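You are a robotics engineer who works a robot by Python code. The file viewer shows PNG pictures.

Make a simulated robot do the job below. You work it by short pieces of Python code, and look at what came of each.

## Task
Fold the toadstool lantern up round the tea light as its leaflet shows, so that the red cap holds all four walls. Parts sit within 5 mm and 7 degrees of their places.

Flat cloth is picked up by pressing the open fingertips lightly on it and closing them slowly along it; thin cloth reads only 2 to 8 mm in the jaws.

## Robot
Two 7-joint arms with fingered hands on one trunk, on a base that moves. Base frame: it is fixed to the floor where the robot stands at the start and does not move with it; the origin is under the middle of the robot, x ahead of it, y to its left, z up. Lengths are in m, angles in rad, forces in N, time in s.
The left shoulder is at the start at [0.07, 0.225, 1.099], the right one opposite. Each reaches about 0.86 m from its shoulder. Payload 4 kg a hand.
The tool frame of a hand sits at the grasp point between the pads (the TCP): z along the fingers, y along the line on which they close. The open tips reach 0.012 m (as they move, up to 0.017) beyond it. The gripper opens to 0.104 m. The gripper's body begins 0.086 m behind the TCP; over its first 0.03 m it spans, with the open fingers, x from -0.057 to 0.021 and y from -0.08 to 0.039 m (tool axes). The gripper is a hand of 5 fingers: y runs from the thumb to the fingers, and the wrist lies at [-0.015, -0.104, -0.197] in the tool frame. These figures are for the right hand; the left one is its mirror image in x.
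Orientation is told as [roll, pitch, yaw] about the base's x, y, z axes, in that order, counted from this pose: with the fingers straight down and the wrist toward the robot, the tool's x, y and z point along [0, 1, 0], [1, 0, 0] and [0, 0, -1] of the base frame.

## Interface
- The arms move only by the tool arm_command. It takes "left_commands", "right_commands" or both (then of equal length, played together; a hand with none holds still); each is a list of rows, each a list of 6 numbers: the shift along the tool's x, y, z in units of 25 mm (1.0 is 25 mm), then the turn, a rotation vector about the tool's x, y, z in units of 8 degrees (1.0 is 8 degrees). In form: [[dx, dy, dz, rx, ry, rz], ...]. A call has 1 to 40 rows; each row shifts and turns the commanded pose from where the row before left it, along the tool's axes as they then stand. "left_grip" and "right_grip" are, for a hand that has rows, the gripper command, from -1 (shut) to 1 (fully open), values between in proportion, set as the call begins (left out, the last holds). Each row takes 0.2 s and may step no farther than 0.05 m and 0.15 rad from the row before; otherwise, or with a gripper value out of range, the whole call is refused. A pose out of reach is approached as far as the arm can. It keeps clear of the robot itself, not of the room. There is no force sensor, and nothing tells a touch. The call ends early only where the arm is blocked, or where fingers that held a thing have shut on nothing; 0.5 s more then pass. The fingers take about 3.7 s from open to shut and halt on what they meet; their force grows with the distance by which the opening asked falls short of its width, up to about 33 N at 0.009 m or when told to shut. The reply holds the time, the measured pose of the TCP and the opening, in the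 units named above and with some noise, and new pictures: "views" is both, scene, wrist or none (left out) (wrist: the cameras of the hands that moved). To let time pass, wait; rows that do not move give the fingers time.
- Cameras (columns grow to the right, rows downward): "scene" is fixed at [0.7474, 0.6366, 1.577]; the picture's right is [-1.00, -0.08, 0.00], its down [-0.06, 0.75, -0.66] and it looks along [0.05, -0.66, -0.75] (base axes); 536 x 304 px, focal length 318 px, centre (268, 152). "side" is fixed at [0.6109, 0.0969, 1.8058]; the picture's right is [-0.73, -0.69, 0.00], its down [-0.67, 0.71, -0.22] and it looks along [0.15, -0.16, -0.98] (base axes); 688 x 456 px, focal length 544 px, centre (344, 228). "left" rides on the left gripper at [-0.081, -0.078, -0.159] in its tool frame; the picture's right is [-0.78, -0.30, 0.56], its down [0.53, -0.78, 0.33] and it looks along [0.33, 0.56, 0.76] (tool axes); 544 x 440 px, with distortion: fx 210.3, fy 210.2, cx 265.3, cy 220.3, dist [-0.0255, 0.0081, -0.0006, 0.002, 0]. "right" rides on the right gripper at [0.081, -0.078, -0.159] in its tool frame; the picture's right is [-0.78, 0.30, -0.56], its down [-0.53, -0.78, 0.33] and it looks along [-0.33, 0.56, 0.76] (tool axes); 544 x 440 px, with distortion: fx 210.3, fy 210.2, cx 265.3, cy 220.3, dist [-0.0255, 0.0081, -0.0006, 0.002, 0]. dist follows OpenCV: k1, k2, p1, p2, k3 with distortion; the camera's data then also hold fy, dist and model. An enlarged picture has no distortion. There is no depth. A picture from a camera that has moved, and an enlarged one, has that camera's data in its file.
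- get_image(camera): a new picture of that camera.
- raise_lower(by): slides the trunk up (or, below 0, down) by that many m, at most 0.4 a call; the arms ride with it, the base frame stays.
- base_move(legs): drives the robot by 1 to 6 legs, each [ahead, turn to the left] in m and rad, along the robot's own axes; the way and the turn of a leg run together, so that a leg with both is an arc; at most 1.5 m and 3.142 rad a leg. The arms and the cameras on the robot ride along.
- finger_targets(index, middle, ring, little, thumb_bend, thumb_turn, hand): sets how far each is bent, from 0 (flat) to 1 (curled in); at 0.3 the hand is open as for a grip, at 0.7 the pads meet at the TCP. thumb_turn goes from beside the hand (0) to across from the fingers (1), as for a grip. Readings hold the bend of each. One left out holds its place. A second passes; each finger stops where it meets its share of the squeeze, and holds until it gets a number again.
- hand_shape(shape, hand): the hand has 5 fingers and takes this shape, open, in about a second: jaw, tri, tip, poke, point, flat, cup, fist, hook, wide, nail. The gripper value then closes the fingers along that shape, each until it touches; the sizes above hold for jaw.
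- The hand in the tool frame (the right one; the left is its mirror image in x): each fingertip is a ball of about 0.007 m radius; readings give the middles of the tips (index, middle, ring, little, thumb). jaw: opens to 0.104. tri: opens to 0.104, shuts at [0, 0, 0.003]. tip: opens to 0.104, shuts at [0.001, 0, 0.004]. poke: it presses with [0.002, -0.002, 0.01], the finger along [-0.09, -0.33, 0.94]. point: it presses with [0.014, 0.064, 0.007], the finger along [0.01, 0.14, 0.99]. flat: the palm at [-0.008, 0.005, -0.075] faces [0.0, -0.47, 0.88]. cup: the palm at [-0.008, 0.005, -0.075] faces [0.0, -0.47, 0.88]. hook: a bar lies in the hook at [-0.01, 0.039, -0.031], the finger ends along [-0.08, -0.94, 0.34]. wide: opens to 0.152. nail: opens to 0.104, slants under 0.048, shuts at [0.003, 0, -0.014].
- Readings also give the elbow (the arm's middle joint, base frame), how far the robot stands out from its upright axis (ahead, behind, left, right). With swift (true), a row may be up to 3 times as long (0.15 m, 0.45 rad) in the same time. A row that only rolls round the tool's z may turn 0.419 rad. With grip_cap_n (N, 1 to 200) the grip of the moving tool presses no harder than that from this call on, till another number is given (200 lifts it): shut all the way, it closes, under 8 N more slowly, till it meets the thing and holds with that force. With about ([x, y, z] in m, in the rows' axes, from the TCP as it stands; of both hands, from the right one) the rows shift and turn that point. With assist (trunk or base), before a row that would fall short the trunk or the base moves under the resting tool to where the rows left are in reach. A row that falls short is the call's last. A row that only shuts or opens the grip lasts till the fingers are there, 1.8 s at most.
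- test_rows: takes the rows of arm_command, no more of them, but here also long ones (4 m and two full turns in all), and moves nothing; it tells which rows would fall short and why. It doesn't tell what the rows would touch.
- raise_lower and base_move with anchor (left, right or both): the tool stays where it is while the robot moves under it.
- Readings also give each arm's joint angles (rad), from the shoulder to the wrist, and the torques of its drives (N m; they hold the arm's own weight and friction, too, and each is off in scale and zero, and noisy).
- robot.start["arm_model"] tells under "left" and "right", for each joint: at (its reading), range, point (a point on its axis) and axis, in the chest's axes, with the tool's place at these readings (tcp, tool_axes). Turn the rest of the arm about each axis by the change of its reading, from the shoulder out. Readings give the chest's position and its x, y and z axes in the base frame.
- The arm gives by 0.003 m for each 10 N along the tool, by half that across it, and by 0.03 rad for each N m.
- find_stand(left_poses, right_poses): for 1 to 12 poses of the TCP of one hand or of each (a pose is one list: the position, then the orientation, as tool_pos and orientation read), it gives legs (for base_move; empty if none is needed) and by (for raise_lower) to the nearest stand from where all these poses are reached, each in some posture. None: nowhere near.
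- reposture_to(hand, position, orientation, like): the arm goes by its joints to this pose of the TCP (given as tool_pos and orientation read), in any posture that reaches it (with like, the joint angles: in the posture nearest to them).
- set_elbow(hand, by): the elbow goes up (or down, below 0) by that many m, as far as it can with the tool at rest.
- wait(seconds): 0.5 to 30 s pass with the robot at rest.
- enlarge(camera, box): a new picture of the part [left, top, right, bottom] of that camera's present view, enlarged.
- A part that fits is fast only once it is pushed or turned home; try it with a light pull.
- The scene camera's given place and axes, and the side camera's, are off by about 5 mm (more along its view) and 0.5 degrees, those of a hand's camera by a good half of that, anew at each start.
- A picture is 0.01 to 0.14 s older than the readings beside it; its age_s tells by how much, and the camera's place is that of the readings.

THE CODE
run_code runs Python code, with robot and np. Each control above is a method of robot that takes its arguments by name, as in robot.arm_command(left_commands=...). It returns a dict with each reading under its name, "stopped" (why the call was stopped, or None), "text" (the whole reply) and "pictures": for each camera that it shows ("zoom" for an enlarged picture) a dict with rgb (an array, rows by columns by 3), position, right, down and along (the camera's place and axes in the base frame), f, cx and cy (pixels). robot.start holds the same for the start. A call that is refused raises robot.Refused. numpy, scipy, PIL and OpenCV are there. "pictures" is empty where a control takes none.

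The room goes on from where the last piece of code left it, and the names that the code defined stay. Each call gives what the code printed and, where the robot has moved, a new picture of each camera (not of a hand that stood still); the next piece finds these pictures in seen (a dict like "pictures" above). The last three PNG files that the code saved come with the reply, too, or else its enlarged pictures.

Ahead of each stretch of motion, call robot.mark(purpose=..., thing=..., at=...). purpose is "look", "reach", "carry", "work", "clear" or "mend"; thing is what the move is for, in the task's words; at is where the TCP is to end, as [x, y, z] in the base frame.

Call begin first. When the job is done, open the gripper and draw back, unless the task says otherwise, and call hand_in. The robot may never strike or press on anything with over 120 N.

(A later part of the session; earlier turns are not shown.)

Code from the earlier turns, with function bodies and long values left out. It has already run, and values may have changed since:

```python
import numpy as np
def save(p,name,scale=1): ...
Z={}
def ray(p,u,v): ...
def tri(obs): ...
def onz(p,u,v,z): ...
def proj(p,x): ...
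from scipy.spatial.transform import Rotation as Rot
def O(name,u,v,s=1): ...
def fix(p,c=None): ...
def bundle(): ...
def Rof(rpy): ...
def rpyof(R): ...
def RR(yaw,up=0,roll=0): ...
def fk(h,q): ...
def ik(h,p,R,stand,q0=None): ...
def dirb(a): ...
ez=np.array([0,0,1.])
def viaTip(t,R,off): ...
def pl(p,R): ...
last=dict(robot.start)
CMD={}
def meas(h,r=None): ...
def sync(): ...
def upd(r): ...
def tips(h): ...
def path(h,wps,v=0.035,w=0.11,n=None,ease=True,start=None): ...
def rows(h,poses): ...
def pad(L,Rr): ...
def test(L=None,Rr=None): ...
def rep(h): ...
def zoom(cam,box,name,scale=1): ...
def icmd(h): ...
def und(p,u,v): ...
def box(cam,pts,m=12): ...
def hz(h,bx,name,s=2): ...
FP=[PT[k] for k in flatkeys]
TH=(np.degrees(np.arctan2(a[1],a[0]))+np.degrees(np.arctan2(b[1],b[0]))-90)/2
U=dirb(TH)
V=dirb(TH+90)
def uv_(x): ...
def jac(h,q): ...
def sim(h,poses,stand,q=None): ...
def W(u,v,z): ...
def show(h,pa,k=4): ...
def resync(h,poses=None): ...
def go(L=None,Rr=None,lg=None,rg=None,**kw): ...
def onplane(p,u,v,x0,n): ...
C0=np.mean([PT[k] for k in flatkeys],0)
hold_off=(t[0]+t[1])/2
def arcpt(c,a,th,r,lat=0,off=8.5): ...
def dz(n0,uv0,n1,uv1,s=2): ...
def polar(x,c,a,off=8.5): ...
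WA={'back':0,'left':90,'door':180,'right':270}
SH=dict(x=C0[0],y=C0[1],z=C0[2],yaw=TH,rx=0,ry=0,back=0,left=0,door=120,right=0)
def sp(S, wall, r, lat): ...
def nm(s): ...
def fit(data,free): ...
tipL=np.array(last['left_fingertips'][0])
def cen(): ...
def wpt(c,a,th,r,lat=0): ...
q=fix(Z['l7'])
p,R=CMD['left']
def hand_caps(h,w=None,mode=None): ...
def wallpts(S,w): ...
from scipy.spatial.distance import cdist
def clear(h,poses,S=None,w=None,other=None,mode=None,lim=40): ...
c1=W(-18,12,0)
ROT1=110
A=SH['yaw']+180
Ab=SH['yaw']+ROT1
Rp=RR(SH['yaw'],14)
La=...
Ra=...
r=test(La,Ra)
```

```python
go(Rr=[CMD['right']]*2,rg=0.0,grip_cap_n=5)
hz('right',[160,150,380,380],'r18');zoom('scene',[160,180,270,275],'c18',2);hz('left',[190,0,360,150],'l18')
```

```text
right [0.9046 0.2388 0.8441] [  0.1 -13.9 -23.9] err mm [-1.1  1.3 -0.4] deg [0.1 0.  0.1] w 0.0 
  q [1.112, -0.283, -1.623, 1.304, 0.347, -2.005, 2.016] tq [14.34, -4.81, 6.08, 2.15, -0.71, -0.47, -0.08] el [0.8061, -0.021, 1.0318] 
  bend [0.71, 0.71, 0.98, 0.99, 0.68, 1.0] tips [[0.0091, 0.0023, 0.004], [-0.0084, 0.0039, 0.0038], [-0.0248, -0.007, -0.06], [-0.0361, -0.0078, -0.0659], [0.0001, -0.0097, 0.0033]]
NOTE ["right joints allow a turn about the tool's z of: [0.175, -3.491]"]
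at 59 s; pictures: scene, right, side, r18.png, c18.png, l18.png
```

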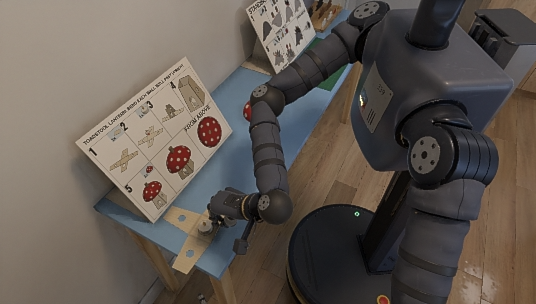

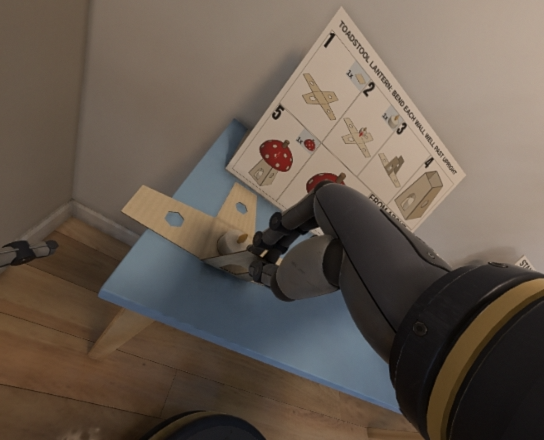

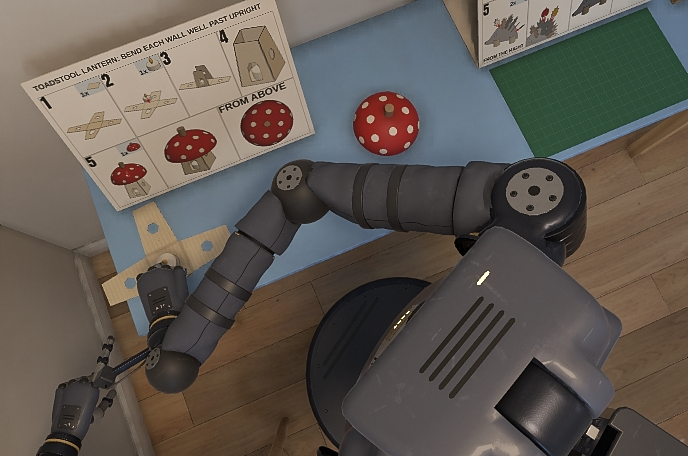

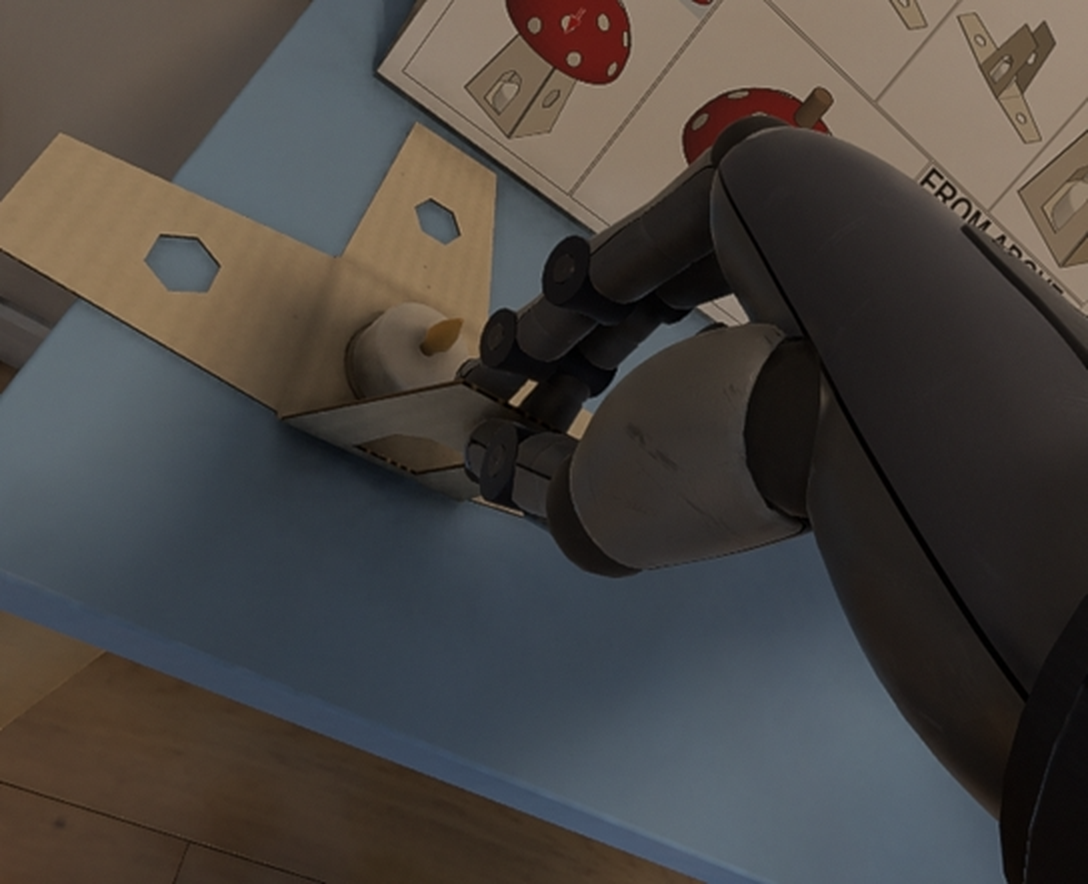

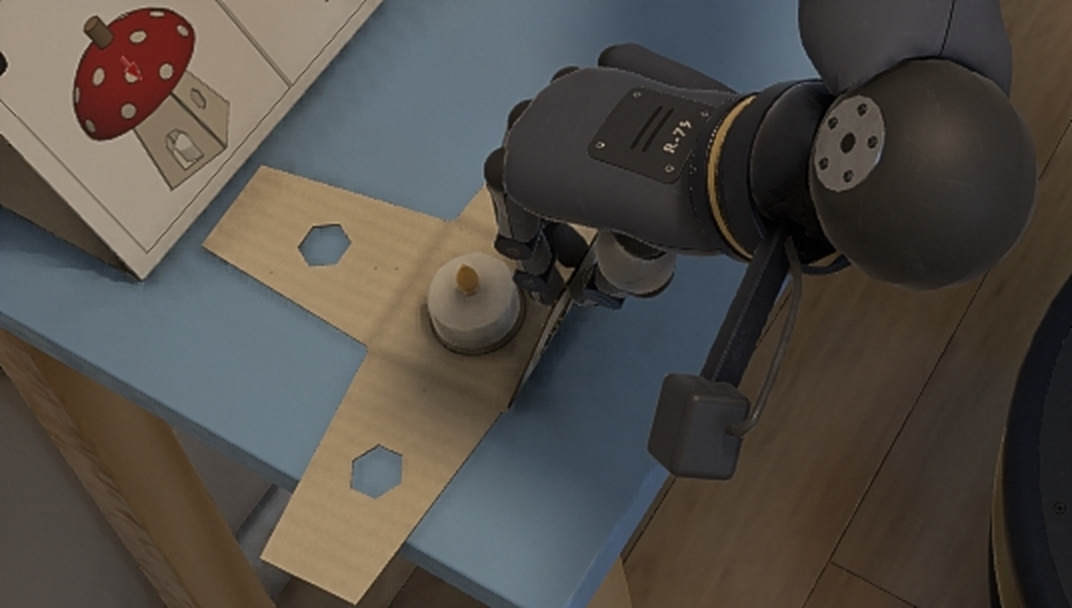

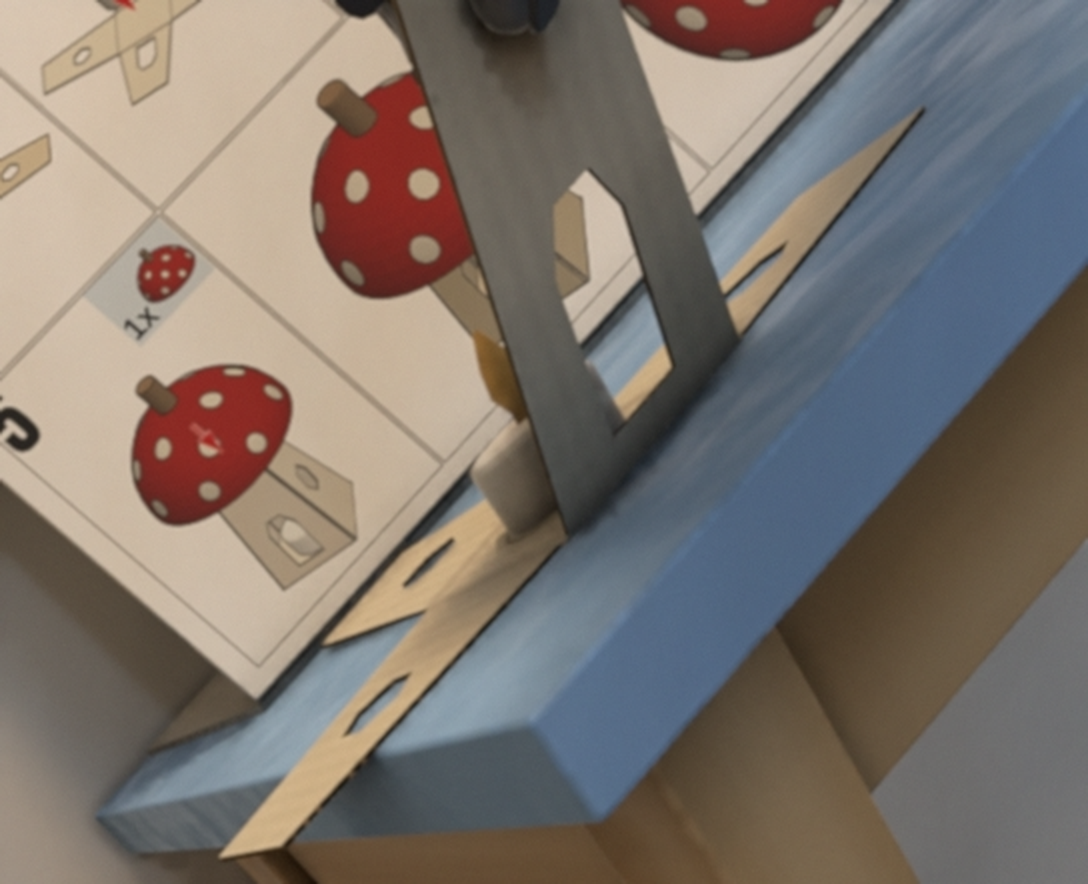

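```python
fit([('c18',2,{'leftT+':(355,605),'leftT-':(261,557),'backT+':(202,244),'backT-':(262,165)}),('r18',2,{'leftT-':(61,133),'backT+':(416,122),'backT-':(496,176),'doorT-':(463,382),'doorB-':(280,418)})],['x','y','yaw','door'])
def turn(h,c0,c1,ang,n,lead=0.5):
    p,R=CMD[h];out=[]
    for t in np.arange(1,n+1)/n:
        s=0.4*t+0.6*(3*t*t-2*t**3);k=min(1,t/lead);k=3*k*k-2*k**3
        Rz=Rot.from_euler('z',ang*s,degrees=True).as_matrix();out.append((c0+(c1-c0)*k+Rz@(p-c0),Rz@R))
    return out
ang=TH+110-SH['yaw']
Ra=turn('right',cen(),c1,ang,19)
r=test(Rr=Ra);show('right',Ra);clear('right',Ra[-2:],S=dict(SH,x=c1[0],y=c1[1],yaw=TH+110),lim=80)
robot.mark(purpose='work',thing='lantern',at=list(Ra[-1][0]))
if 'every row is in reach' in r['text']:
    go(Rr=Ra)
    hz('right',[100,150,330,340],'r19');zoom('scene',[160,180,270,280],'c19',2);zoom('side',[80,190,280,350],'s19',1.5)
```

```text
centre [0.9 3.1 0. ] {'yaw': -19.6, 'rx': 0, 'ry': 0, 'back': 0, 'left': 0, 'door': 72.4, 'right': 0} rms mm 0.41
every row is in reach
right fingertips at the last pose, as now bent (base frame): [[0.933, 0.178, 0.841], [0.951, 0.178, 0.841], [0.963, 0.15, 0.901], [0.974, 0.146, 0.907], [0.94, 0.165, 0.839]]
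   right [ 1.12 -0.25 -1.63  1.35  0.35 -1.99  2.  ] [ 0.808 -0.031  1.031]
   right [ 1.17 -0.08 -1.71  1.64  0.32 -1.82  1.87] [ 0.834 -0.082  1.039]
   right [ 1.27  0.17 -1.79  1.89  0.29 -1.41  1.64] [ 0.86  -0.165  1.066]
   right [ 1.4   0.4  -1.89  1.9   0.38 -0.77  1.3 ] [ 0.865 -0.239  1.11 ]
   right [ 1.65  0.37 -2.18  1.72  0.68 -0.16  0.98] [ 0.872 -0.229  1.182]
   right [ 1.74  0.29 -2.33  1.63  0.73  0.05  0.97] [ 0.872 -0.204  1.21 ]
right {'left': (78.0, 'indextip', 0), 'door': (-1.2, 'thumbtip', 0), 'right': (79.3, 'middletip', 1), 'table': (72.0, 'thumbtip', 0)}
right [0.9413 0.1738 0.8435] [ -0.1 -13.9  82.7] err mm [-0.  -0.7 -1. ] deg [-0.1 -0.1  0.3] w 0.0 
  q [1.742, 0.288, -2.332, 1.641, 0.791, 0.052, 0.899] tq [17.76, 0.12, 6.7, -1.13, 0.0, 0.48, 0.0] el [0.8737, -0.205, 1.2115] 
  bend [0.71, 0.71, 1.0, 1.0, 0.68, 1.0] tips [[0.0091, 0.0023, 0.004], [-0.0091, 0.0042, 0.0027], [-0.0251, -0.0067, -0.0632], [-0.0362, -0.0057, -0.0686], [0.0001, -0.0097, 0.0033]]
NOTE ["right joints allow a turn about the tool's z of: [3.142, -2.618]"]
at 64 s; pictures: scene, right, side, r19.png, c19.png, s19.png
```

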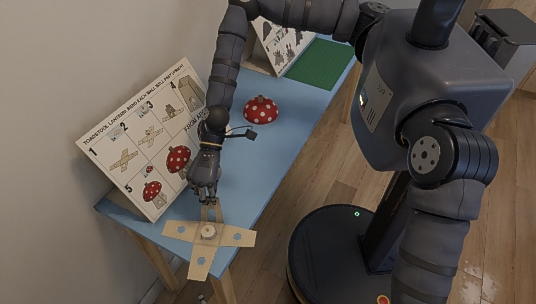

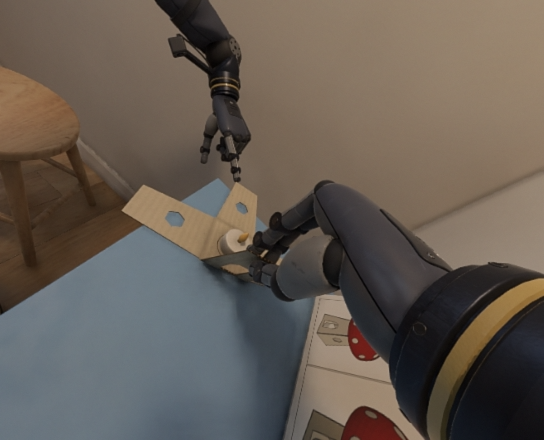

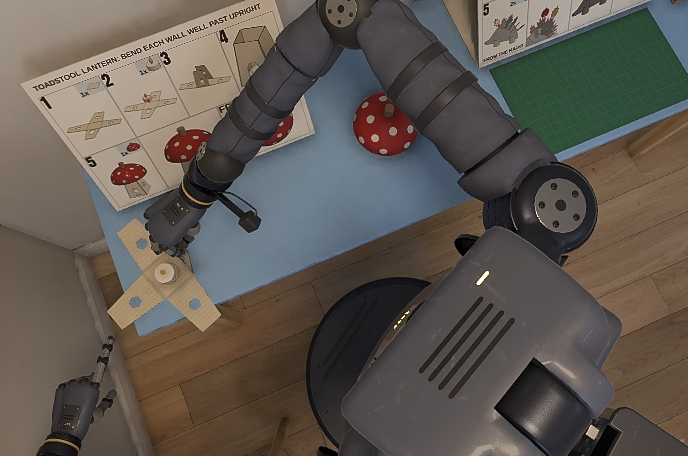

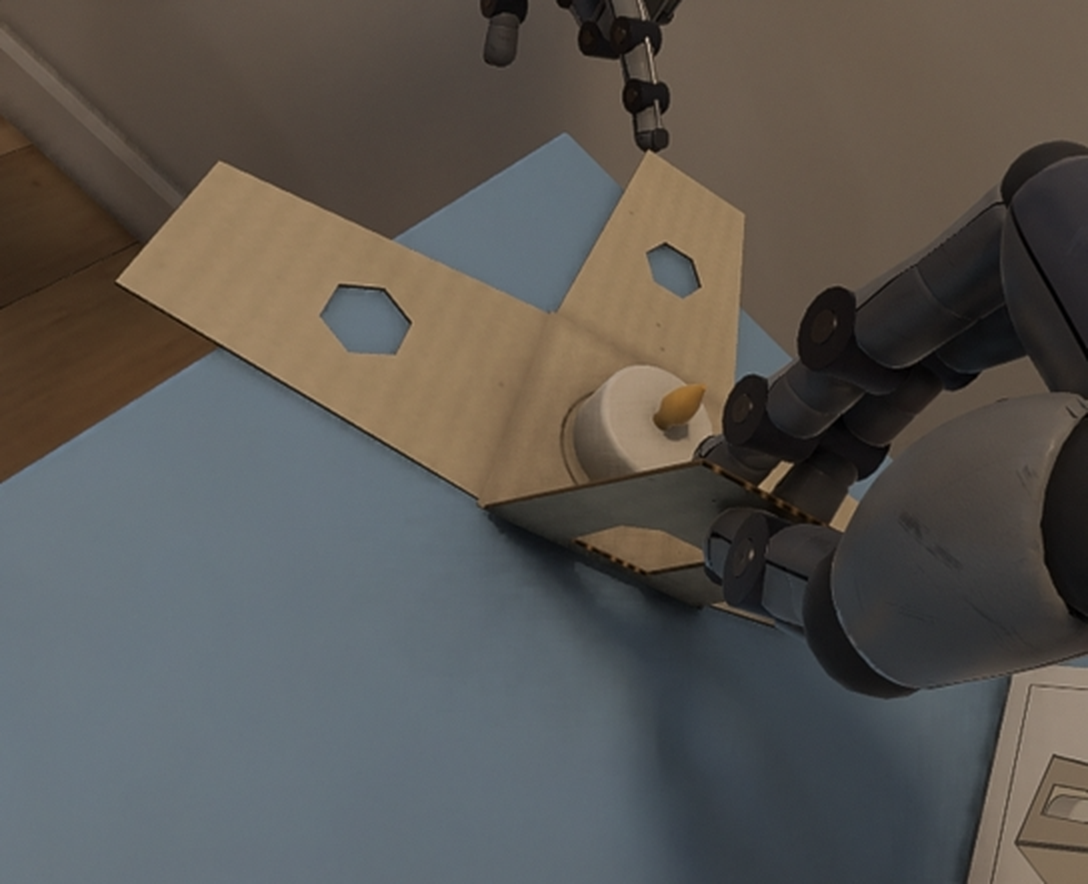

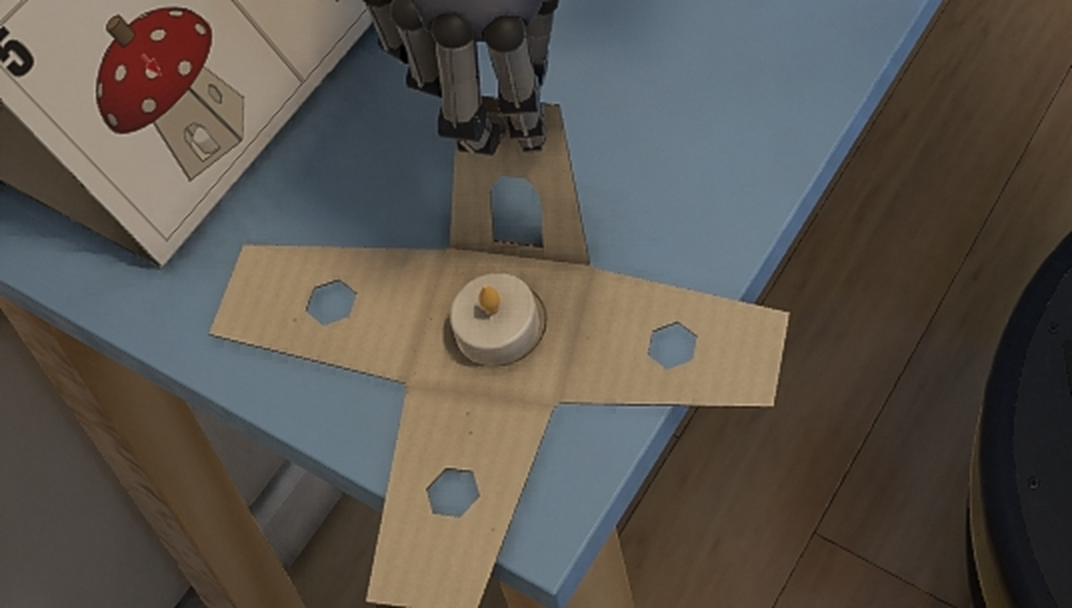

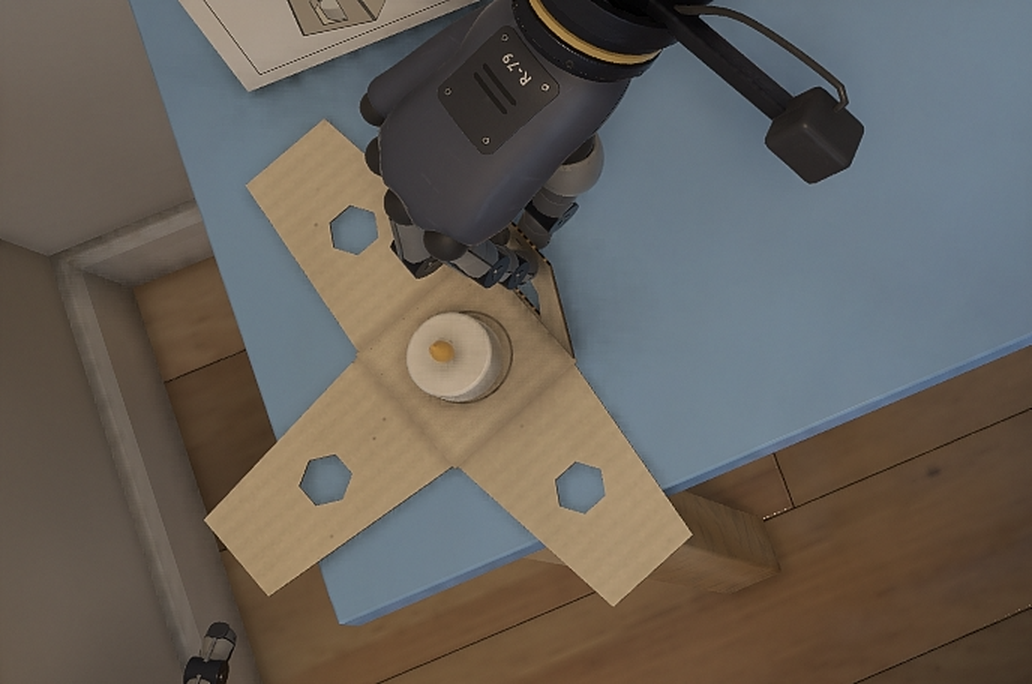

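```python
SH.update(x=c1[0],y=c1[1],yaw=TH+110)
fit([('c19',2,{'leftT+':(789,313),'leftT-':(773,406),'rightT+':(209,333),'rightT-':(244,245),'backT-':(367,601),'doorT-':(559,105)}),('r19',2,{'leftT-':(220,161),'leftT+':(116,281),'backT+':(649,151),'backT-':(745,214),'doorT-':(700,461)}),('s19',1.5,{'leftT+':(691,534),'leftT-':(613,606),'backT+':(268,595),'backT-':(205,520),'rightT+':(246,186),'rightT-':(324,120)})],['x','y','yaw','door'])
def light(*o):
    x,e=tri([(fix(Z[n]),u/s,v/s) for n,s,u,v in o]);d=(x-cen())*1000
    print('light: to back',round(d@dirb(SH['yaw']),1),'to left',round(d@dirb(SH['yaw']+90),1),'z',round(d[2],1),np.round(e,4))
light(('c19',2,486,286),('r19',2,704,385),('s19',1.5,432,348))
Ab=SH['yaw'];Al=Ab+90;Ad=Ab+180
def flat(c,a,r,lat,z): return c+(dirb(a)*r+dirb(a+90)*lat+ez*z)/1000
p,R=CMD['right']
for yw in (30,42):
    Rh=RR(yw,-3)
    Ra=path('right',[(p-R[:,2]*0.03,R),viaTip(flat(cen(),Al,62,25,105),RR(62,5),hold_off),viaTip(flat(cen(),Al,58,-3,45),Rh,hold_off),viaTip(flat(cen(),Al,57,-5,12),Rh,hold_off)],v=0.028)+[viaTip(flat(cen(),Al,57,-5,6),Rh,hold_off)]
    La=path('left',[viaTip(arcpt(cen(),Ab,0,84,8,18),RR(-54,20),tipL)],n=len(Ra))
    Lf=path('left',[viaTip(arcpt(cen(),Ab,t,rr,lt,of),RR(yy,up),tipL) for t,rr,lt,of,yy,up in ((0,84,8,8.5,-54,20),(20,83,8,8.5,-56,20),(40,80,8,8.5,-60,19),(60,78,7,8.5,-64,17),(80,77,5,8.5,-68,13),(100,76,3,8,-72,9),(118,76,1,7,-74,5),(133,76,0,6,-75,1))],v=0.016,start=La[-1])
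    print(yw,len(Ra),len(Lf));test(La+Lf,Ra);clear('right',Ra,other=La,w=0.045);clear('left',Lf,other=Ra[-1:])
    clear('right',[Ra[-1]]*6,S=lambda i:dict(SH,back=60+15*i),w=0.045)
show('right',Ra)
```

```text
centre [-15.4  11.2   0. ] {'yaw': 86.7, 'rx': 0, 'ry': 0, 'back': 0, 'left': 0, 'door': 72.7, 'right': 0} rms mm 0.45
light: to back 2.4 to left 0.2 z 40.5 [0.0001 0.0008 0.0007]
30 15 15
every row is in reach
left fingertips at the last pose, as now bent (base frame): [[0.946, 0.218, 0.82], [0.94, 0.324, 0.851], [0.954, 0.331, 0.857], [0.964, 0.334, 0.86], [0.919, 0.335, 0.791]]
right fingertips at the last pose, as now bent (base frame): [[0.862, 0.231, 0.769], [0.872, 0.217, 0.77], [0.875, 0.2, 0.837], [0.881, 0.19, 0.842], [0.856, 0.218, 0.77]]
right {'back': (26.3, 'index', 14), 'left': (-0.8, 'middletip', 14), 'door': (5.0, 'little_c', 14), 'table': (0.3, 'indextip', 14), 'other': (103.9, 'index', 14)}
left {'back': (-6.0, 'index', 1), 'door': (32.2, 'indextip', 14), 'table': (12.7, 'indextip', 1), 'other': (18.0, 'index', 14)}
right {'back': (1.9, 'middle', 4), 'left': (-0.8, 'middletip', 5), 'door': (5.0, 'little_c', 0), 'table': (0.3, 'indextip', 0)}
42 13 15
every row is in reach
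left fingertips at the last pose, as now bent (base frame): [[0.946, 0.218, 0.82], [0.94, 0.323, 0.85], [0.954, 0.33, 0.856], [0.964, 0.333, 0.86], [0.919, 0.334, 0.791]]
right fingertips at the last pose, as now bent (base frame): [[0.863, 0.225, 0.769], [0.877, 0.213, 0.77], [0.883, 0.197, 0.838], [0.891, 0.189, 0.843], [0.861, 0.211, 0.771]]
right {'back': (27.9, 'index', 12), 'left': (-1.1, 'indextip', 12), 'door': (2.5, 'little_c', 12), 'table': (0.3, 'indextip', 12), 'other': (104.9, 'index', 12)}
left {'back': (-6.0, 'index', 1), 'door': (32.2, 'indextip', 14), 'table': (12.7, 'indextip', 1), 'other': (14.5, 'index', 14)}
right {'back': (-3.1, 'little_c', 5), 'left': (-1.1, 'indextip', 5), 'door': (2.5, 'little_c', 5), 'table': (0.3, 'indextip', 0)}
   right [ 1.8   0.29 -2.36  1.67  0.81  0.07  0.92] [ 0.869 -0.206  1.229]
   right [ 1.66  0.37 -2.05  1.94  0.74 -0.56  1.08] [ 0.871 -0.229  1.187]
   right [ 1.52  0.14 -1.97  1.81  0.76 -0.97  1.39] [ 0.874 -0.151  1.145]
   right [ 1.41  0.07 -2.01  1.68  0.69 -0.97  1.45] [ 0.867 -0.131  1.108]
   right [ 1.41  0.07 -2.01  1.68  0.69 -0.97  1.45] [ 0.867 -0.131  1.108]
at 64 s; pictures: scene, side
```

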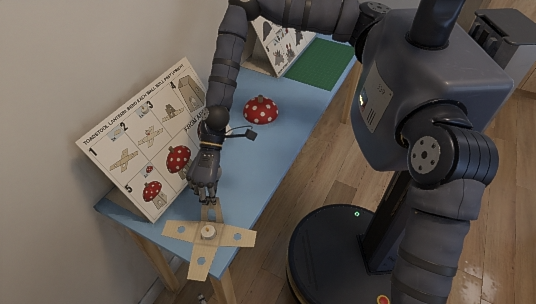

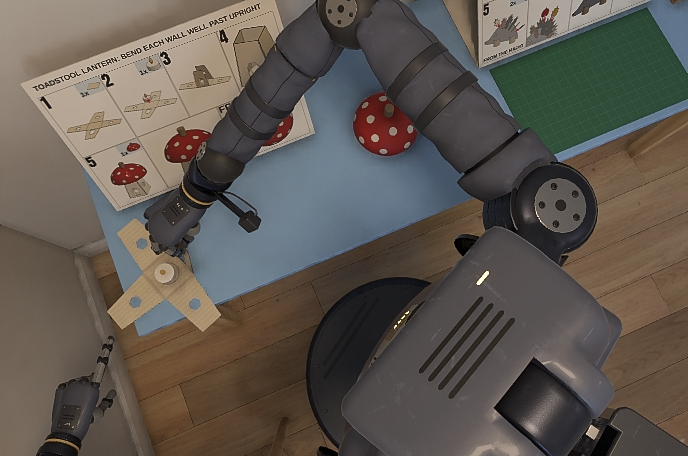

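```python
Rh=RR(18,-3);hold_off=np.array([0,.0267,.0045])
Ra=path('right',[(p-R[:,2]*0.03,R),viaTip(flat(cen(),Al,66,25,105),RR(56,5),hold_off),viaTip(flat(cen(),Al,66,-3,45),Rh,hold_off),viaTip(flat(cen(),Al,63,-4,12),Rh,hold_off)],v=0.028)+[viaTip(flat(cen(),Al,63,-4,z),Rh,hold_off) for z in (8.5,6)]
La=path('left',[viaTip(arcpt(cen(),Ab,0,84,8,19),RR(-54,20),tipL)],n=len(Ra))
Lf=path('left',[viaTip(arcpt(cen(),Ab,t,rr,lt,of),RR(yy,up),tipL) for t,rr,lt,of,yy,up in ((0,84,8,8.5,-54,20),(20,83,8,8.5,-56,20),(40,80,8,8.5,-60,19),(60,78,7,8.5,-64,17),(80,77,5,8.5,-69,13),(100,76,3,8,-74,9),(118,76,0,7,-78,5),(133,76,-2,6,-80,1))],v=0.016,start=La[-1])
r=test(La+Lf,Ra);clear('right',Ra,other=La,w=0.04);clear('left',La);clear('left',Lf,other=Ra[-1:]);clear('right',[Ra[-1]]*6,S=lambda i:dict(SH,back=60+15*i),w=0.04)
robot.mark(purpose='clear',thing='door wall of the lantern',at=list(p-R[:,2]*0.03))
go(Rr=[CMD['right']],rg=0.04,grip_cap_n=10)
robot.mark(purpose='reach',thing='back wall of the lantern',at=list(La[-1][0]))
go(La,Ra)
hz('right',[130,80,370,300],'r20');zoom('scene',[160,190,270,290],'c20',2);hz('left',[170,60,350,210],'l20')
```

```text
every row is in reach
left fingertips at the last pose, as now bent (base frame): [[0.948, 0.218, 0.82], [0.951, 0.324, 0.851], [0.966, 0.329, 0.856], [0.976, 0.331, 0.86], [0.932, 0.336, 0.791]]
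right fingertips at the last pose, as now bent (base frame): [[0.859, 0.238, 0.769], [0.867, 0.222, 0.77], [0.865, 0.205, 0.838], [0.869, 0.193, 0.843], [0.85, 0.226, 0.771]]
right {'back': (27.8, 'index', 18), 'left': (-0.5, 'middletip', 18), 'door': (15.0, 'little_c', 18), 'table': (1.0, 'indextip', 18), 'other': (105.3, 'index', 18)}
left {'back': (5.1, 'index', 18), 'table': (13.2, 'indextip', 18)}
left {'back': (-6.6, 'index', 1), 'door': (32.3, 'indextip', 14), 'table': (12.7, 'indextip', 1), 'other': (26.0, 'index', 14)}
right {'back': (6.0, 'middle', 4), 'left': (-0.5, 'middletip', 0), 'door': (15.0, 'little_c', 0), 'table': (1.0, 'indextip', 5)}
right [0.9408 0.1738 0.8433] [ -0.1 -13.9  82.6] err mm [-0.5 -0.7 -1.2] deg [-0.1 -0.   0.1] w 0.0393 
  q [1.74, 0.288, -2.332, 1.642, 0.791, 0.051, 0.899] tq [17.5, 0.78, 6.9, -1.52, -0.02, 0.6, -0.03] el [0.8737, -0.205, 1.2115] 
  bend [0.55, 0.55, 0.95, 0.97, 0.55, 1.0] tips [[0.0089, 0.0274, 0.0043], [-0.009, 0.0276, 0.0039], [-0.0248, -0.0068, -0.0551], [-0.0357, -0.007, -0.0631], [0.0003, -0.0273, 0.0027]]
NOTE ["right joints allow a turn about the tool's z of: [3.142, -2.618]"]
left [0.9059 0.4213 0.6861] [ -0.2 -19.7 -53.4] err mm [-2.1 -0.6 -0.5] deg [0.1 0.3 0.5] w 0.1081 
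  q [0.302, 0.724, -0.384, 1.121, 1.866, -1.056, -1.576] tq [8.69, 5.95, 5.3, 4.84, 0.65, -0.28, -0.02] el [0.5325, 0.4939, 0.9349] 
  bend [0.0, 1.0, 1.0, 1.0, 0.56, 0.96] tips [[-0.0108, 0.0956, -0.0253], [0.01, -0.0073, -0.0568], [0.0252, -0.0106, -0.0631], [0.0355, -0.0098, -0.0671], [-0.0068, -0.0232, 0.0013]]
right [0.86   0.2287 0.7751] [-0.2  2.9 18. ] err mm [-0.3 -1.4  1.1] deg [-0.1 -0.1 -0. ] w 0.0398 
  q [1.258, -0.017, -1.869, 1.623, 0.621, -1.358, 1.721] tq [14.14, -1.91, 6.46, 1.73, -0.49, -0.04, 0.01] el [0.8486, -0.1047, 1.0606] 
  bend [0.55, 0.55, 0.95, 0.96, 0.55, 1.0] tips [[0.0089, 0.0274, 0.0043], [-0.0088, 0.0264, 0.0033], [-0.0248, -0.0068, -0.0551], [-0.0366, -0.0083, -0.0621], [0.0003, -0.0273, 0.0027]]
NOTE ["left joints allow a turn about the tool's z of: [1.745, -0.698]", "right joints allow a turn about the tool's z of: [1.047, -1.047]"]
at 70 s; pictures: scene, right, left, side, r20.png, c20.png, l20.png
```

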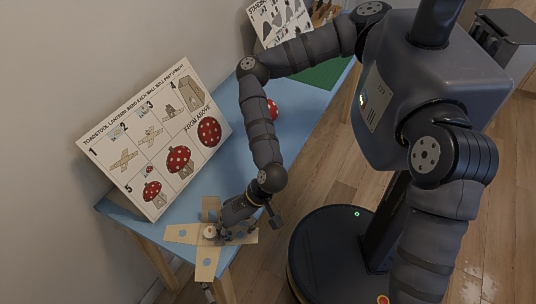

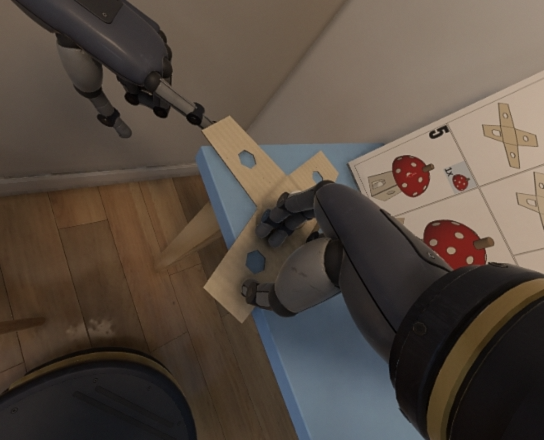

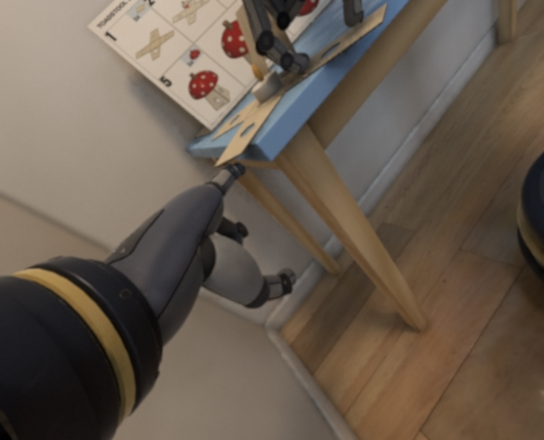

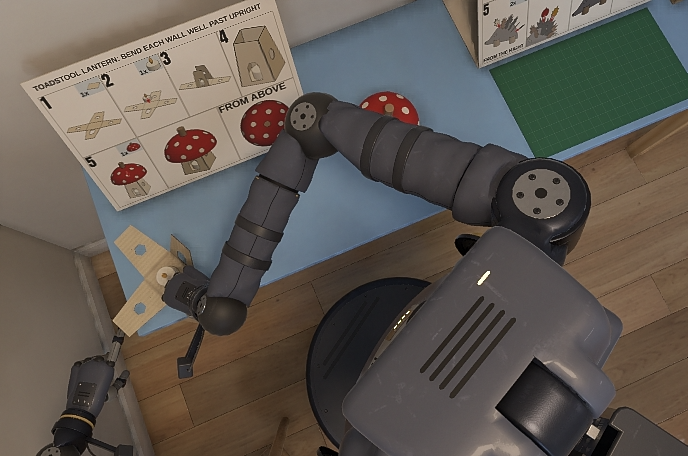

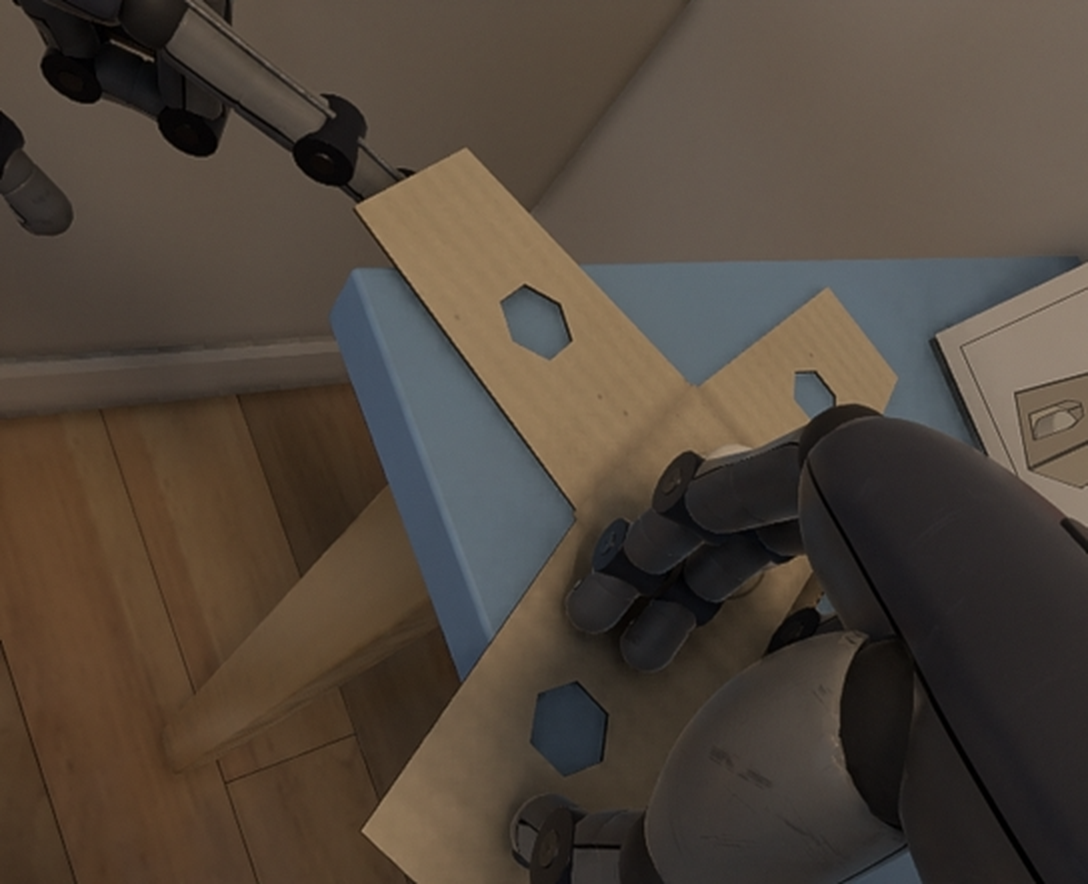

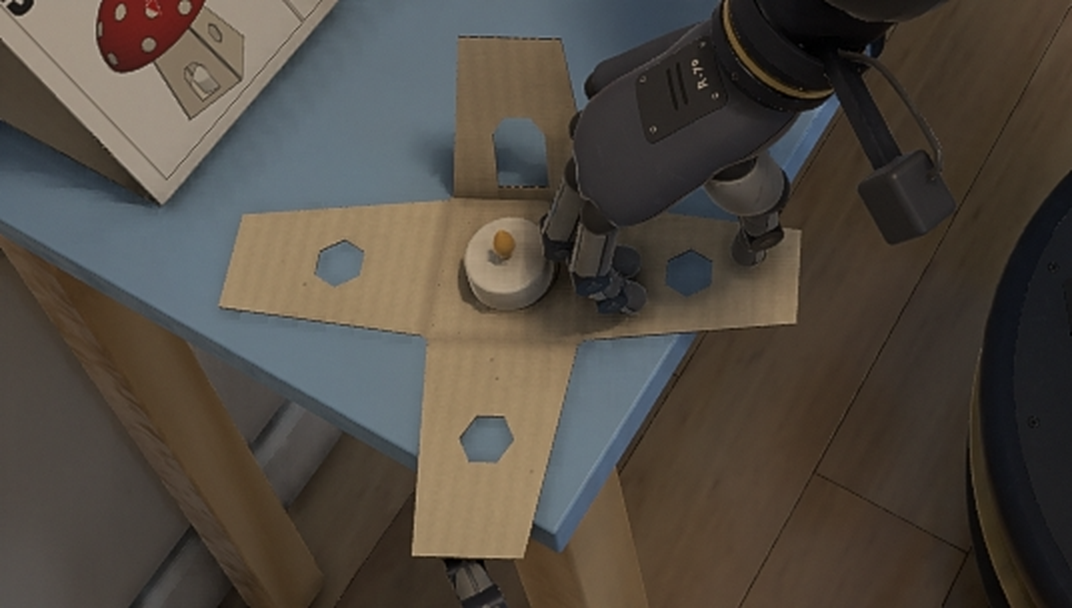

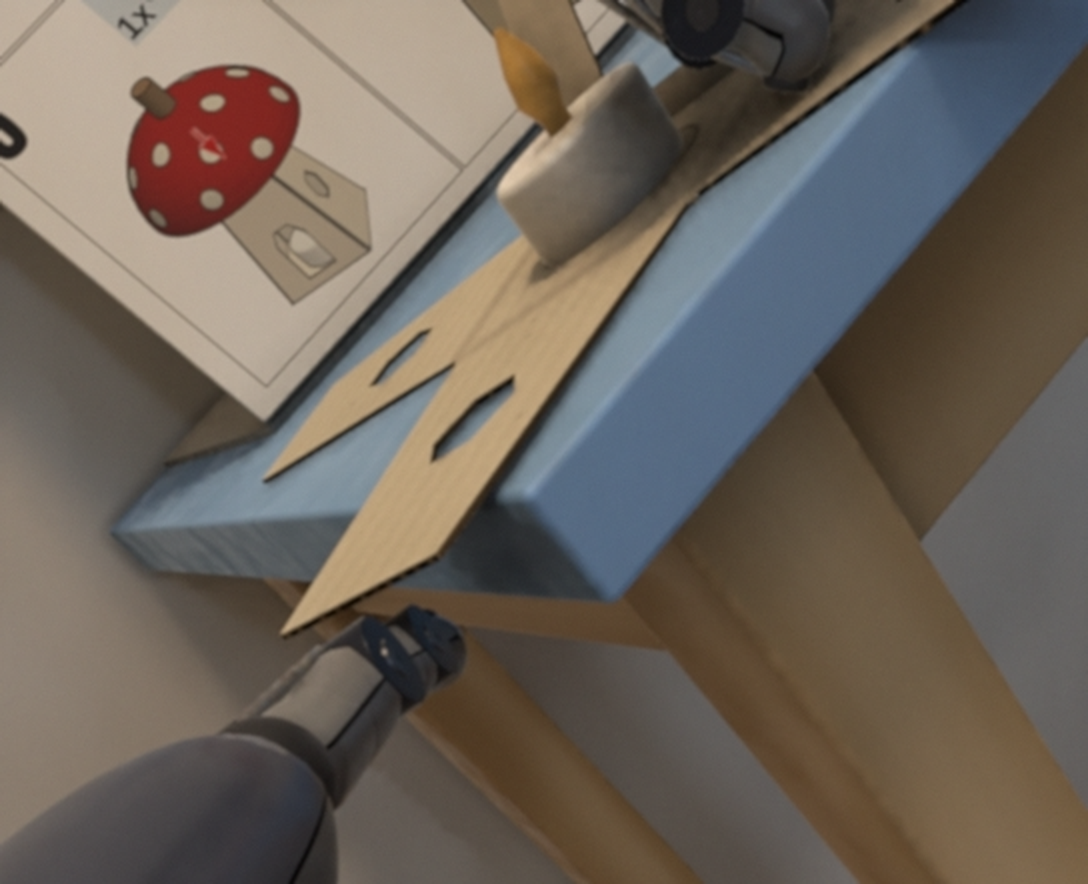

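```python
fit([('c20',2,{'leftT+':(800,230),'leftT-':(796,323),'rightT+':(219,306),'rightT-':(243,214),'backT-':(412,555),'backT+':(523,558),'doorT-':(561,38),'doorT+':(458,37)}),('r20',2,{'leftT-':(362,831),'backT+':(355,207),'backT-':(466,148),'rightT+':(827,288),'rightT-':(897,378)}),('l20',2,{'backT+':(438,554),'backT-':(281,633),'rightT+':(263,480)})],['x','y','yaw','door'])
light(('c20',2,502,230),('l20',2,498,30))
Ab=SH['yaw'];Al=Ab+90;Ad=Ab+180
Lf=path('left',[viaTip(arcpt(cen(),Ab,t,rr,lt,of),RR(yy,up),tipL) for t,rr,lt,of,yy,up in ((0,84,7,9,-54,20),(20,83,7,8.5,-56,20),(40,80,7,8.5,-60,19),(60,78,6,8.5,-64,17),(80,77,4,8.5,-69,13),(100,76,2,8,-74,9),(118,76,0,7,-78,5),(131,76,-2,6,-80,1))],v=0.015)
r=test(Lf);clear('left',Lf,other=[CMD['right']]);clear('right',[CMD['right']]*6,S=lambda i:dict(SH,back=60+15*i),w=0.04)
robot.mark(purpose='work',thing='back wall of the lantern',at=list(Lf[-1][0]))
p,R=CMD['right']
go(Lf,[(p-0.0012*ez,R)])
print(polar(CMD['left'][0]+CMD['left'][1]@np.array(last['left_fingertips'][0]),cen(),Ab,6),last['time'])
hz('right',[200,100,370,260],'r21');zoom('scene',[170,190,250,260],'c21',2);hz('left',[190,110,350,250],'l21')
```

```text
centre [-22.3   9.9   0. ] {'yaw': 92.7, 'rx': 0, 'ry': 0, 'back': 0, 'left': 0, 'door': 71.5, 'right': 0} rms mm 0.33
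light: to back 2.9 to left -0.1 z 39.9 [0.0006 0.0006]
every row is in reach
left fingertips at the last pose, as now bent (base frame): [[0.942, 0.222, 0.822], [0.946, 0.327, 0.852], [0.96, 0.333, 0.858], [0.971, 0.335, 0.862], [0.926, 0.34, 0.793]]
left {'back': (-6.9, 'index', 2), 'door': (35.8, 'indextip', 16), 'table': (6.3, 'indextip', 2), 'other': (20.3, 'index', 16)}
right {'back': (-1.7, 'middle', 4), 'left': (-0.5, 'middletip', 0), 'door': (14.1, 'little_c', 5), 'table': (1.0, 'indextip', 5)}
left [0.9375 0.3177 0.7948] [ -0.3  -1.1 -80. ] err mm [-0.4  0.3 -1.6] deg [-0.1  0.3  0. ] w 0.1046 
  q [0.717, 0.674, -0.723, 1.396, 1.52, -1.375, -1.173] tq [12.11, 2.69, 6.11, 4.59, 0.41, -0.08, 0.02] el [0.6317, 0.4909, 0.9777] 
  bend [0.03, 1.0, 1.0, 1.0, 0.56, 0.96] tips [[-0.0098, 0.0931, -0.0203], [0.01, -0.0073, -0.0568], [0.0252, -0.0106, -0.0631], [0.0355, -0.0098, -0.0671], [-0.0068, -0.0232, 0.0013]]
right [0.8608 0.231  0.775 ] [ 0.2  2.5 18. ] err mm [0.5 0.9 2.2] deg [ 0.4 -0.4 -0. ] w 0.0416 
  q [1.258, -0.017, -1.869, 1.625, 0.613, -1.358, 1.731] tq [12.72, -2.02, 5.63, 0.99, -0.12, -0.05, -0.12] el [0.8512, -0.1068, 1.0633] 
  bend [0.53, 0.53, 0.95, 0.96, 0.55, 1.0] tips [[0.0076, 0.0292, 0.0042], [-0.0079, 0.0286, 0.004], [-0.0248, -0.0068, -0.0551], [-0.0366, -0.0083, -0.0621], [0.0003, -0.0273, 0.0027]]
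NOTE ["left joints allow a turn about the tool's z of: [2.094, -2.618]", "right joints allow a turn about the tool's z of: [1.047, -1.047]"]
(np.float64(132.14339177268252), np.float64(70.4352583364951), np.float64(-2.6856256699843257)) 73.7
at 74 s; pictures: scene, left, side, r21.png, c21.png, l21.png
```

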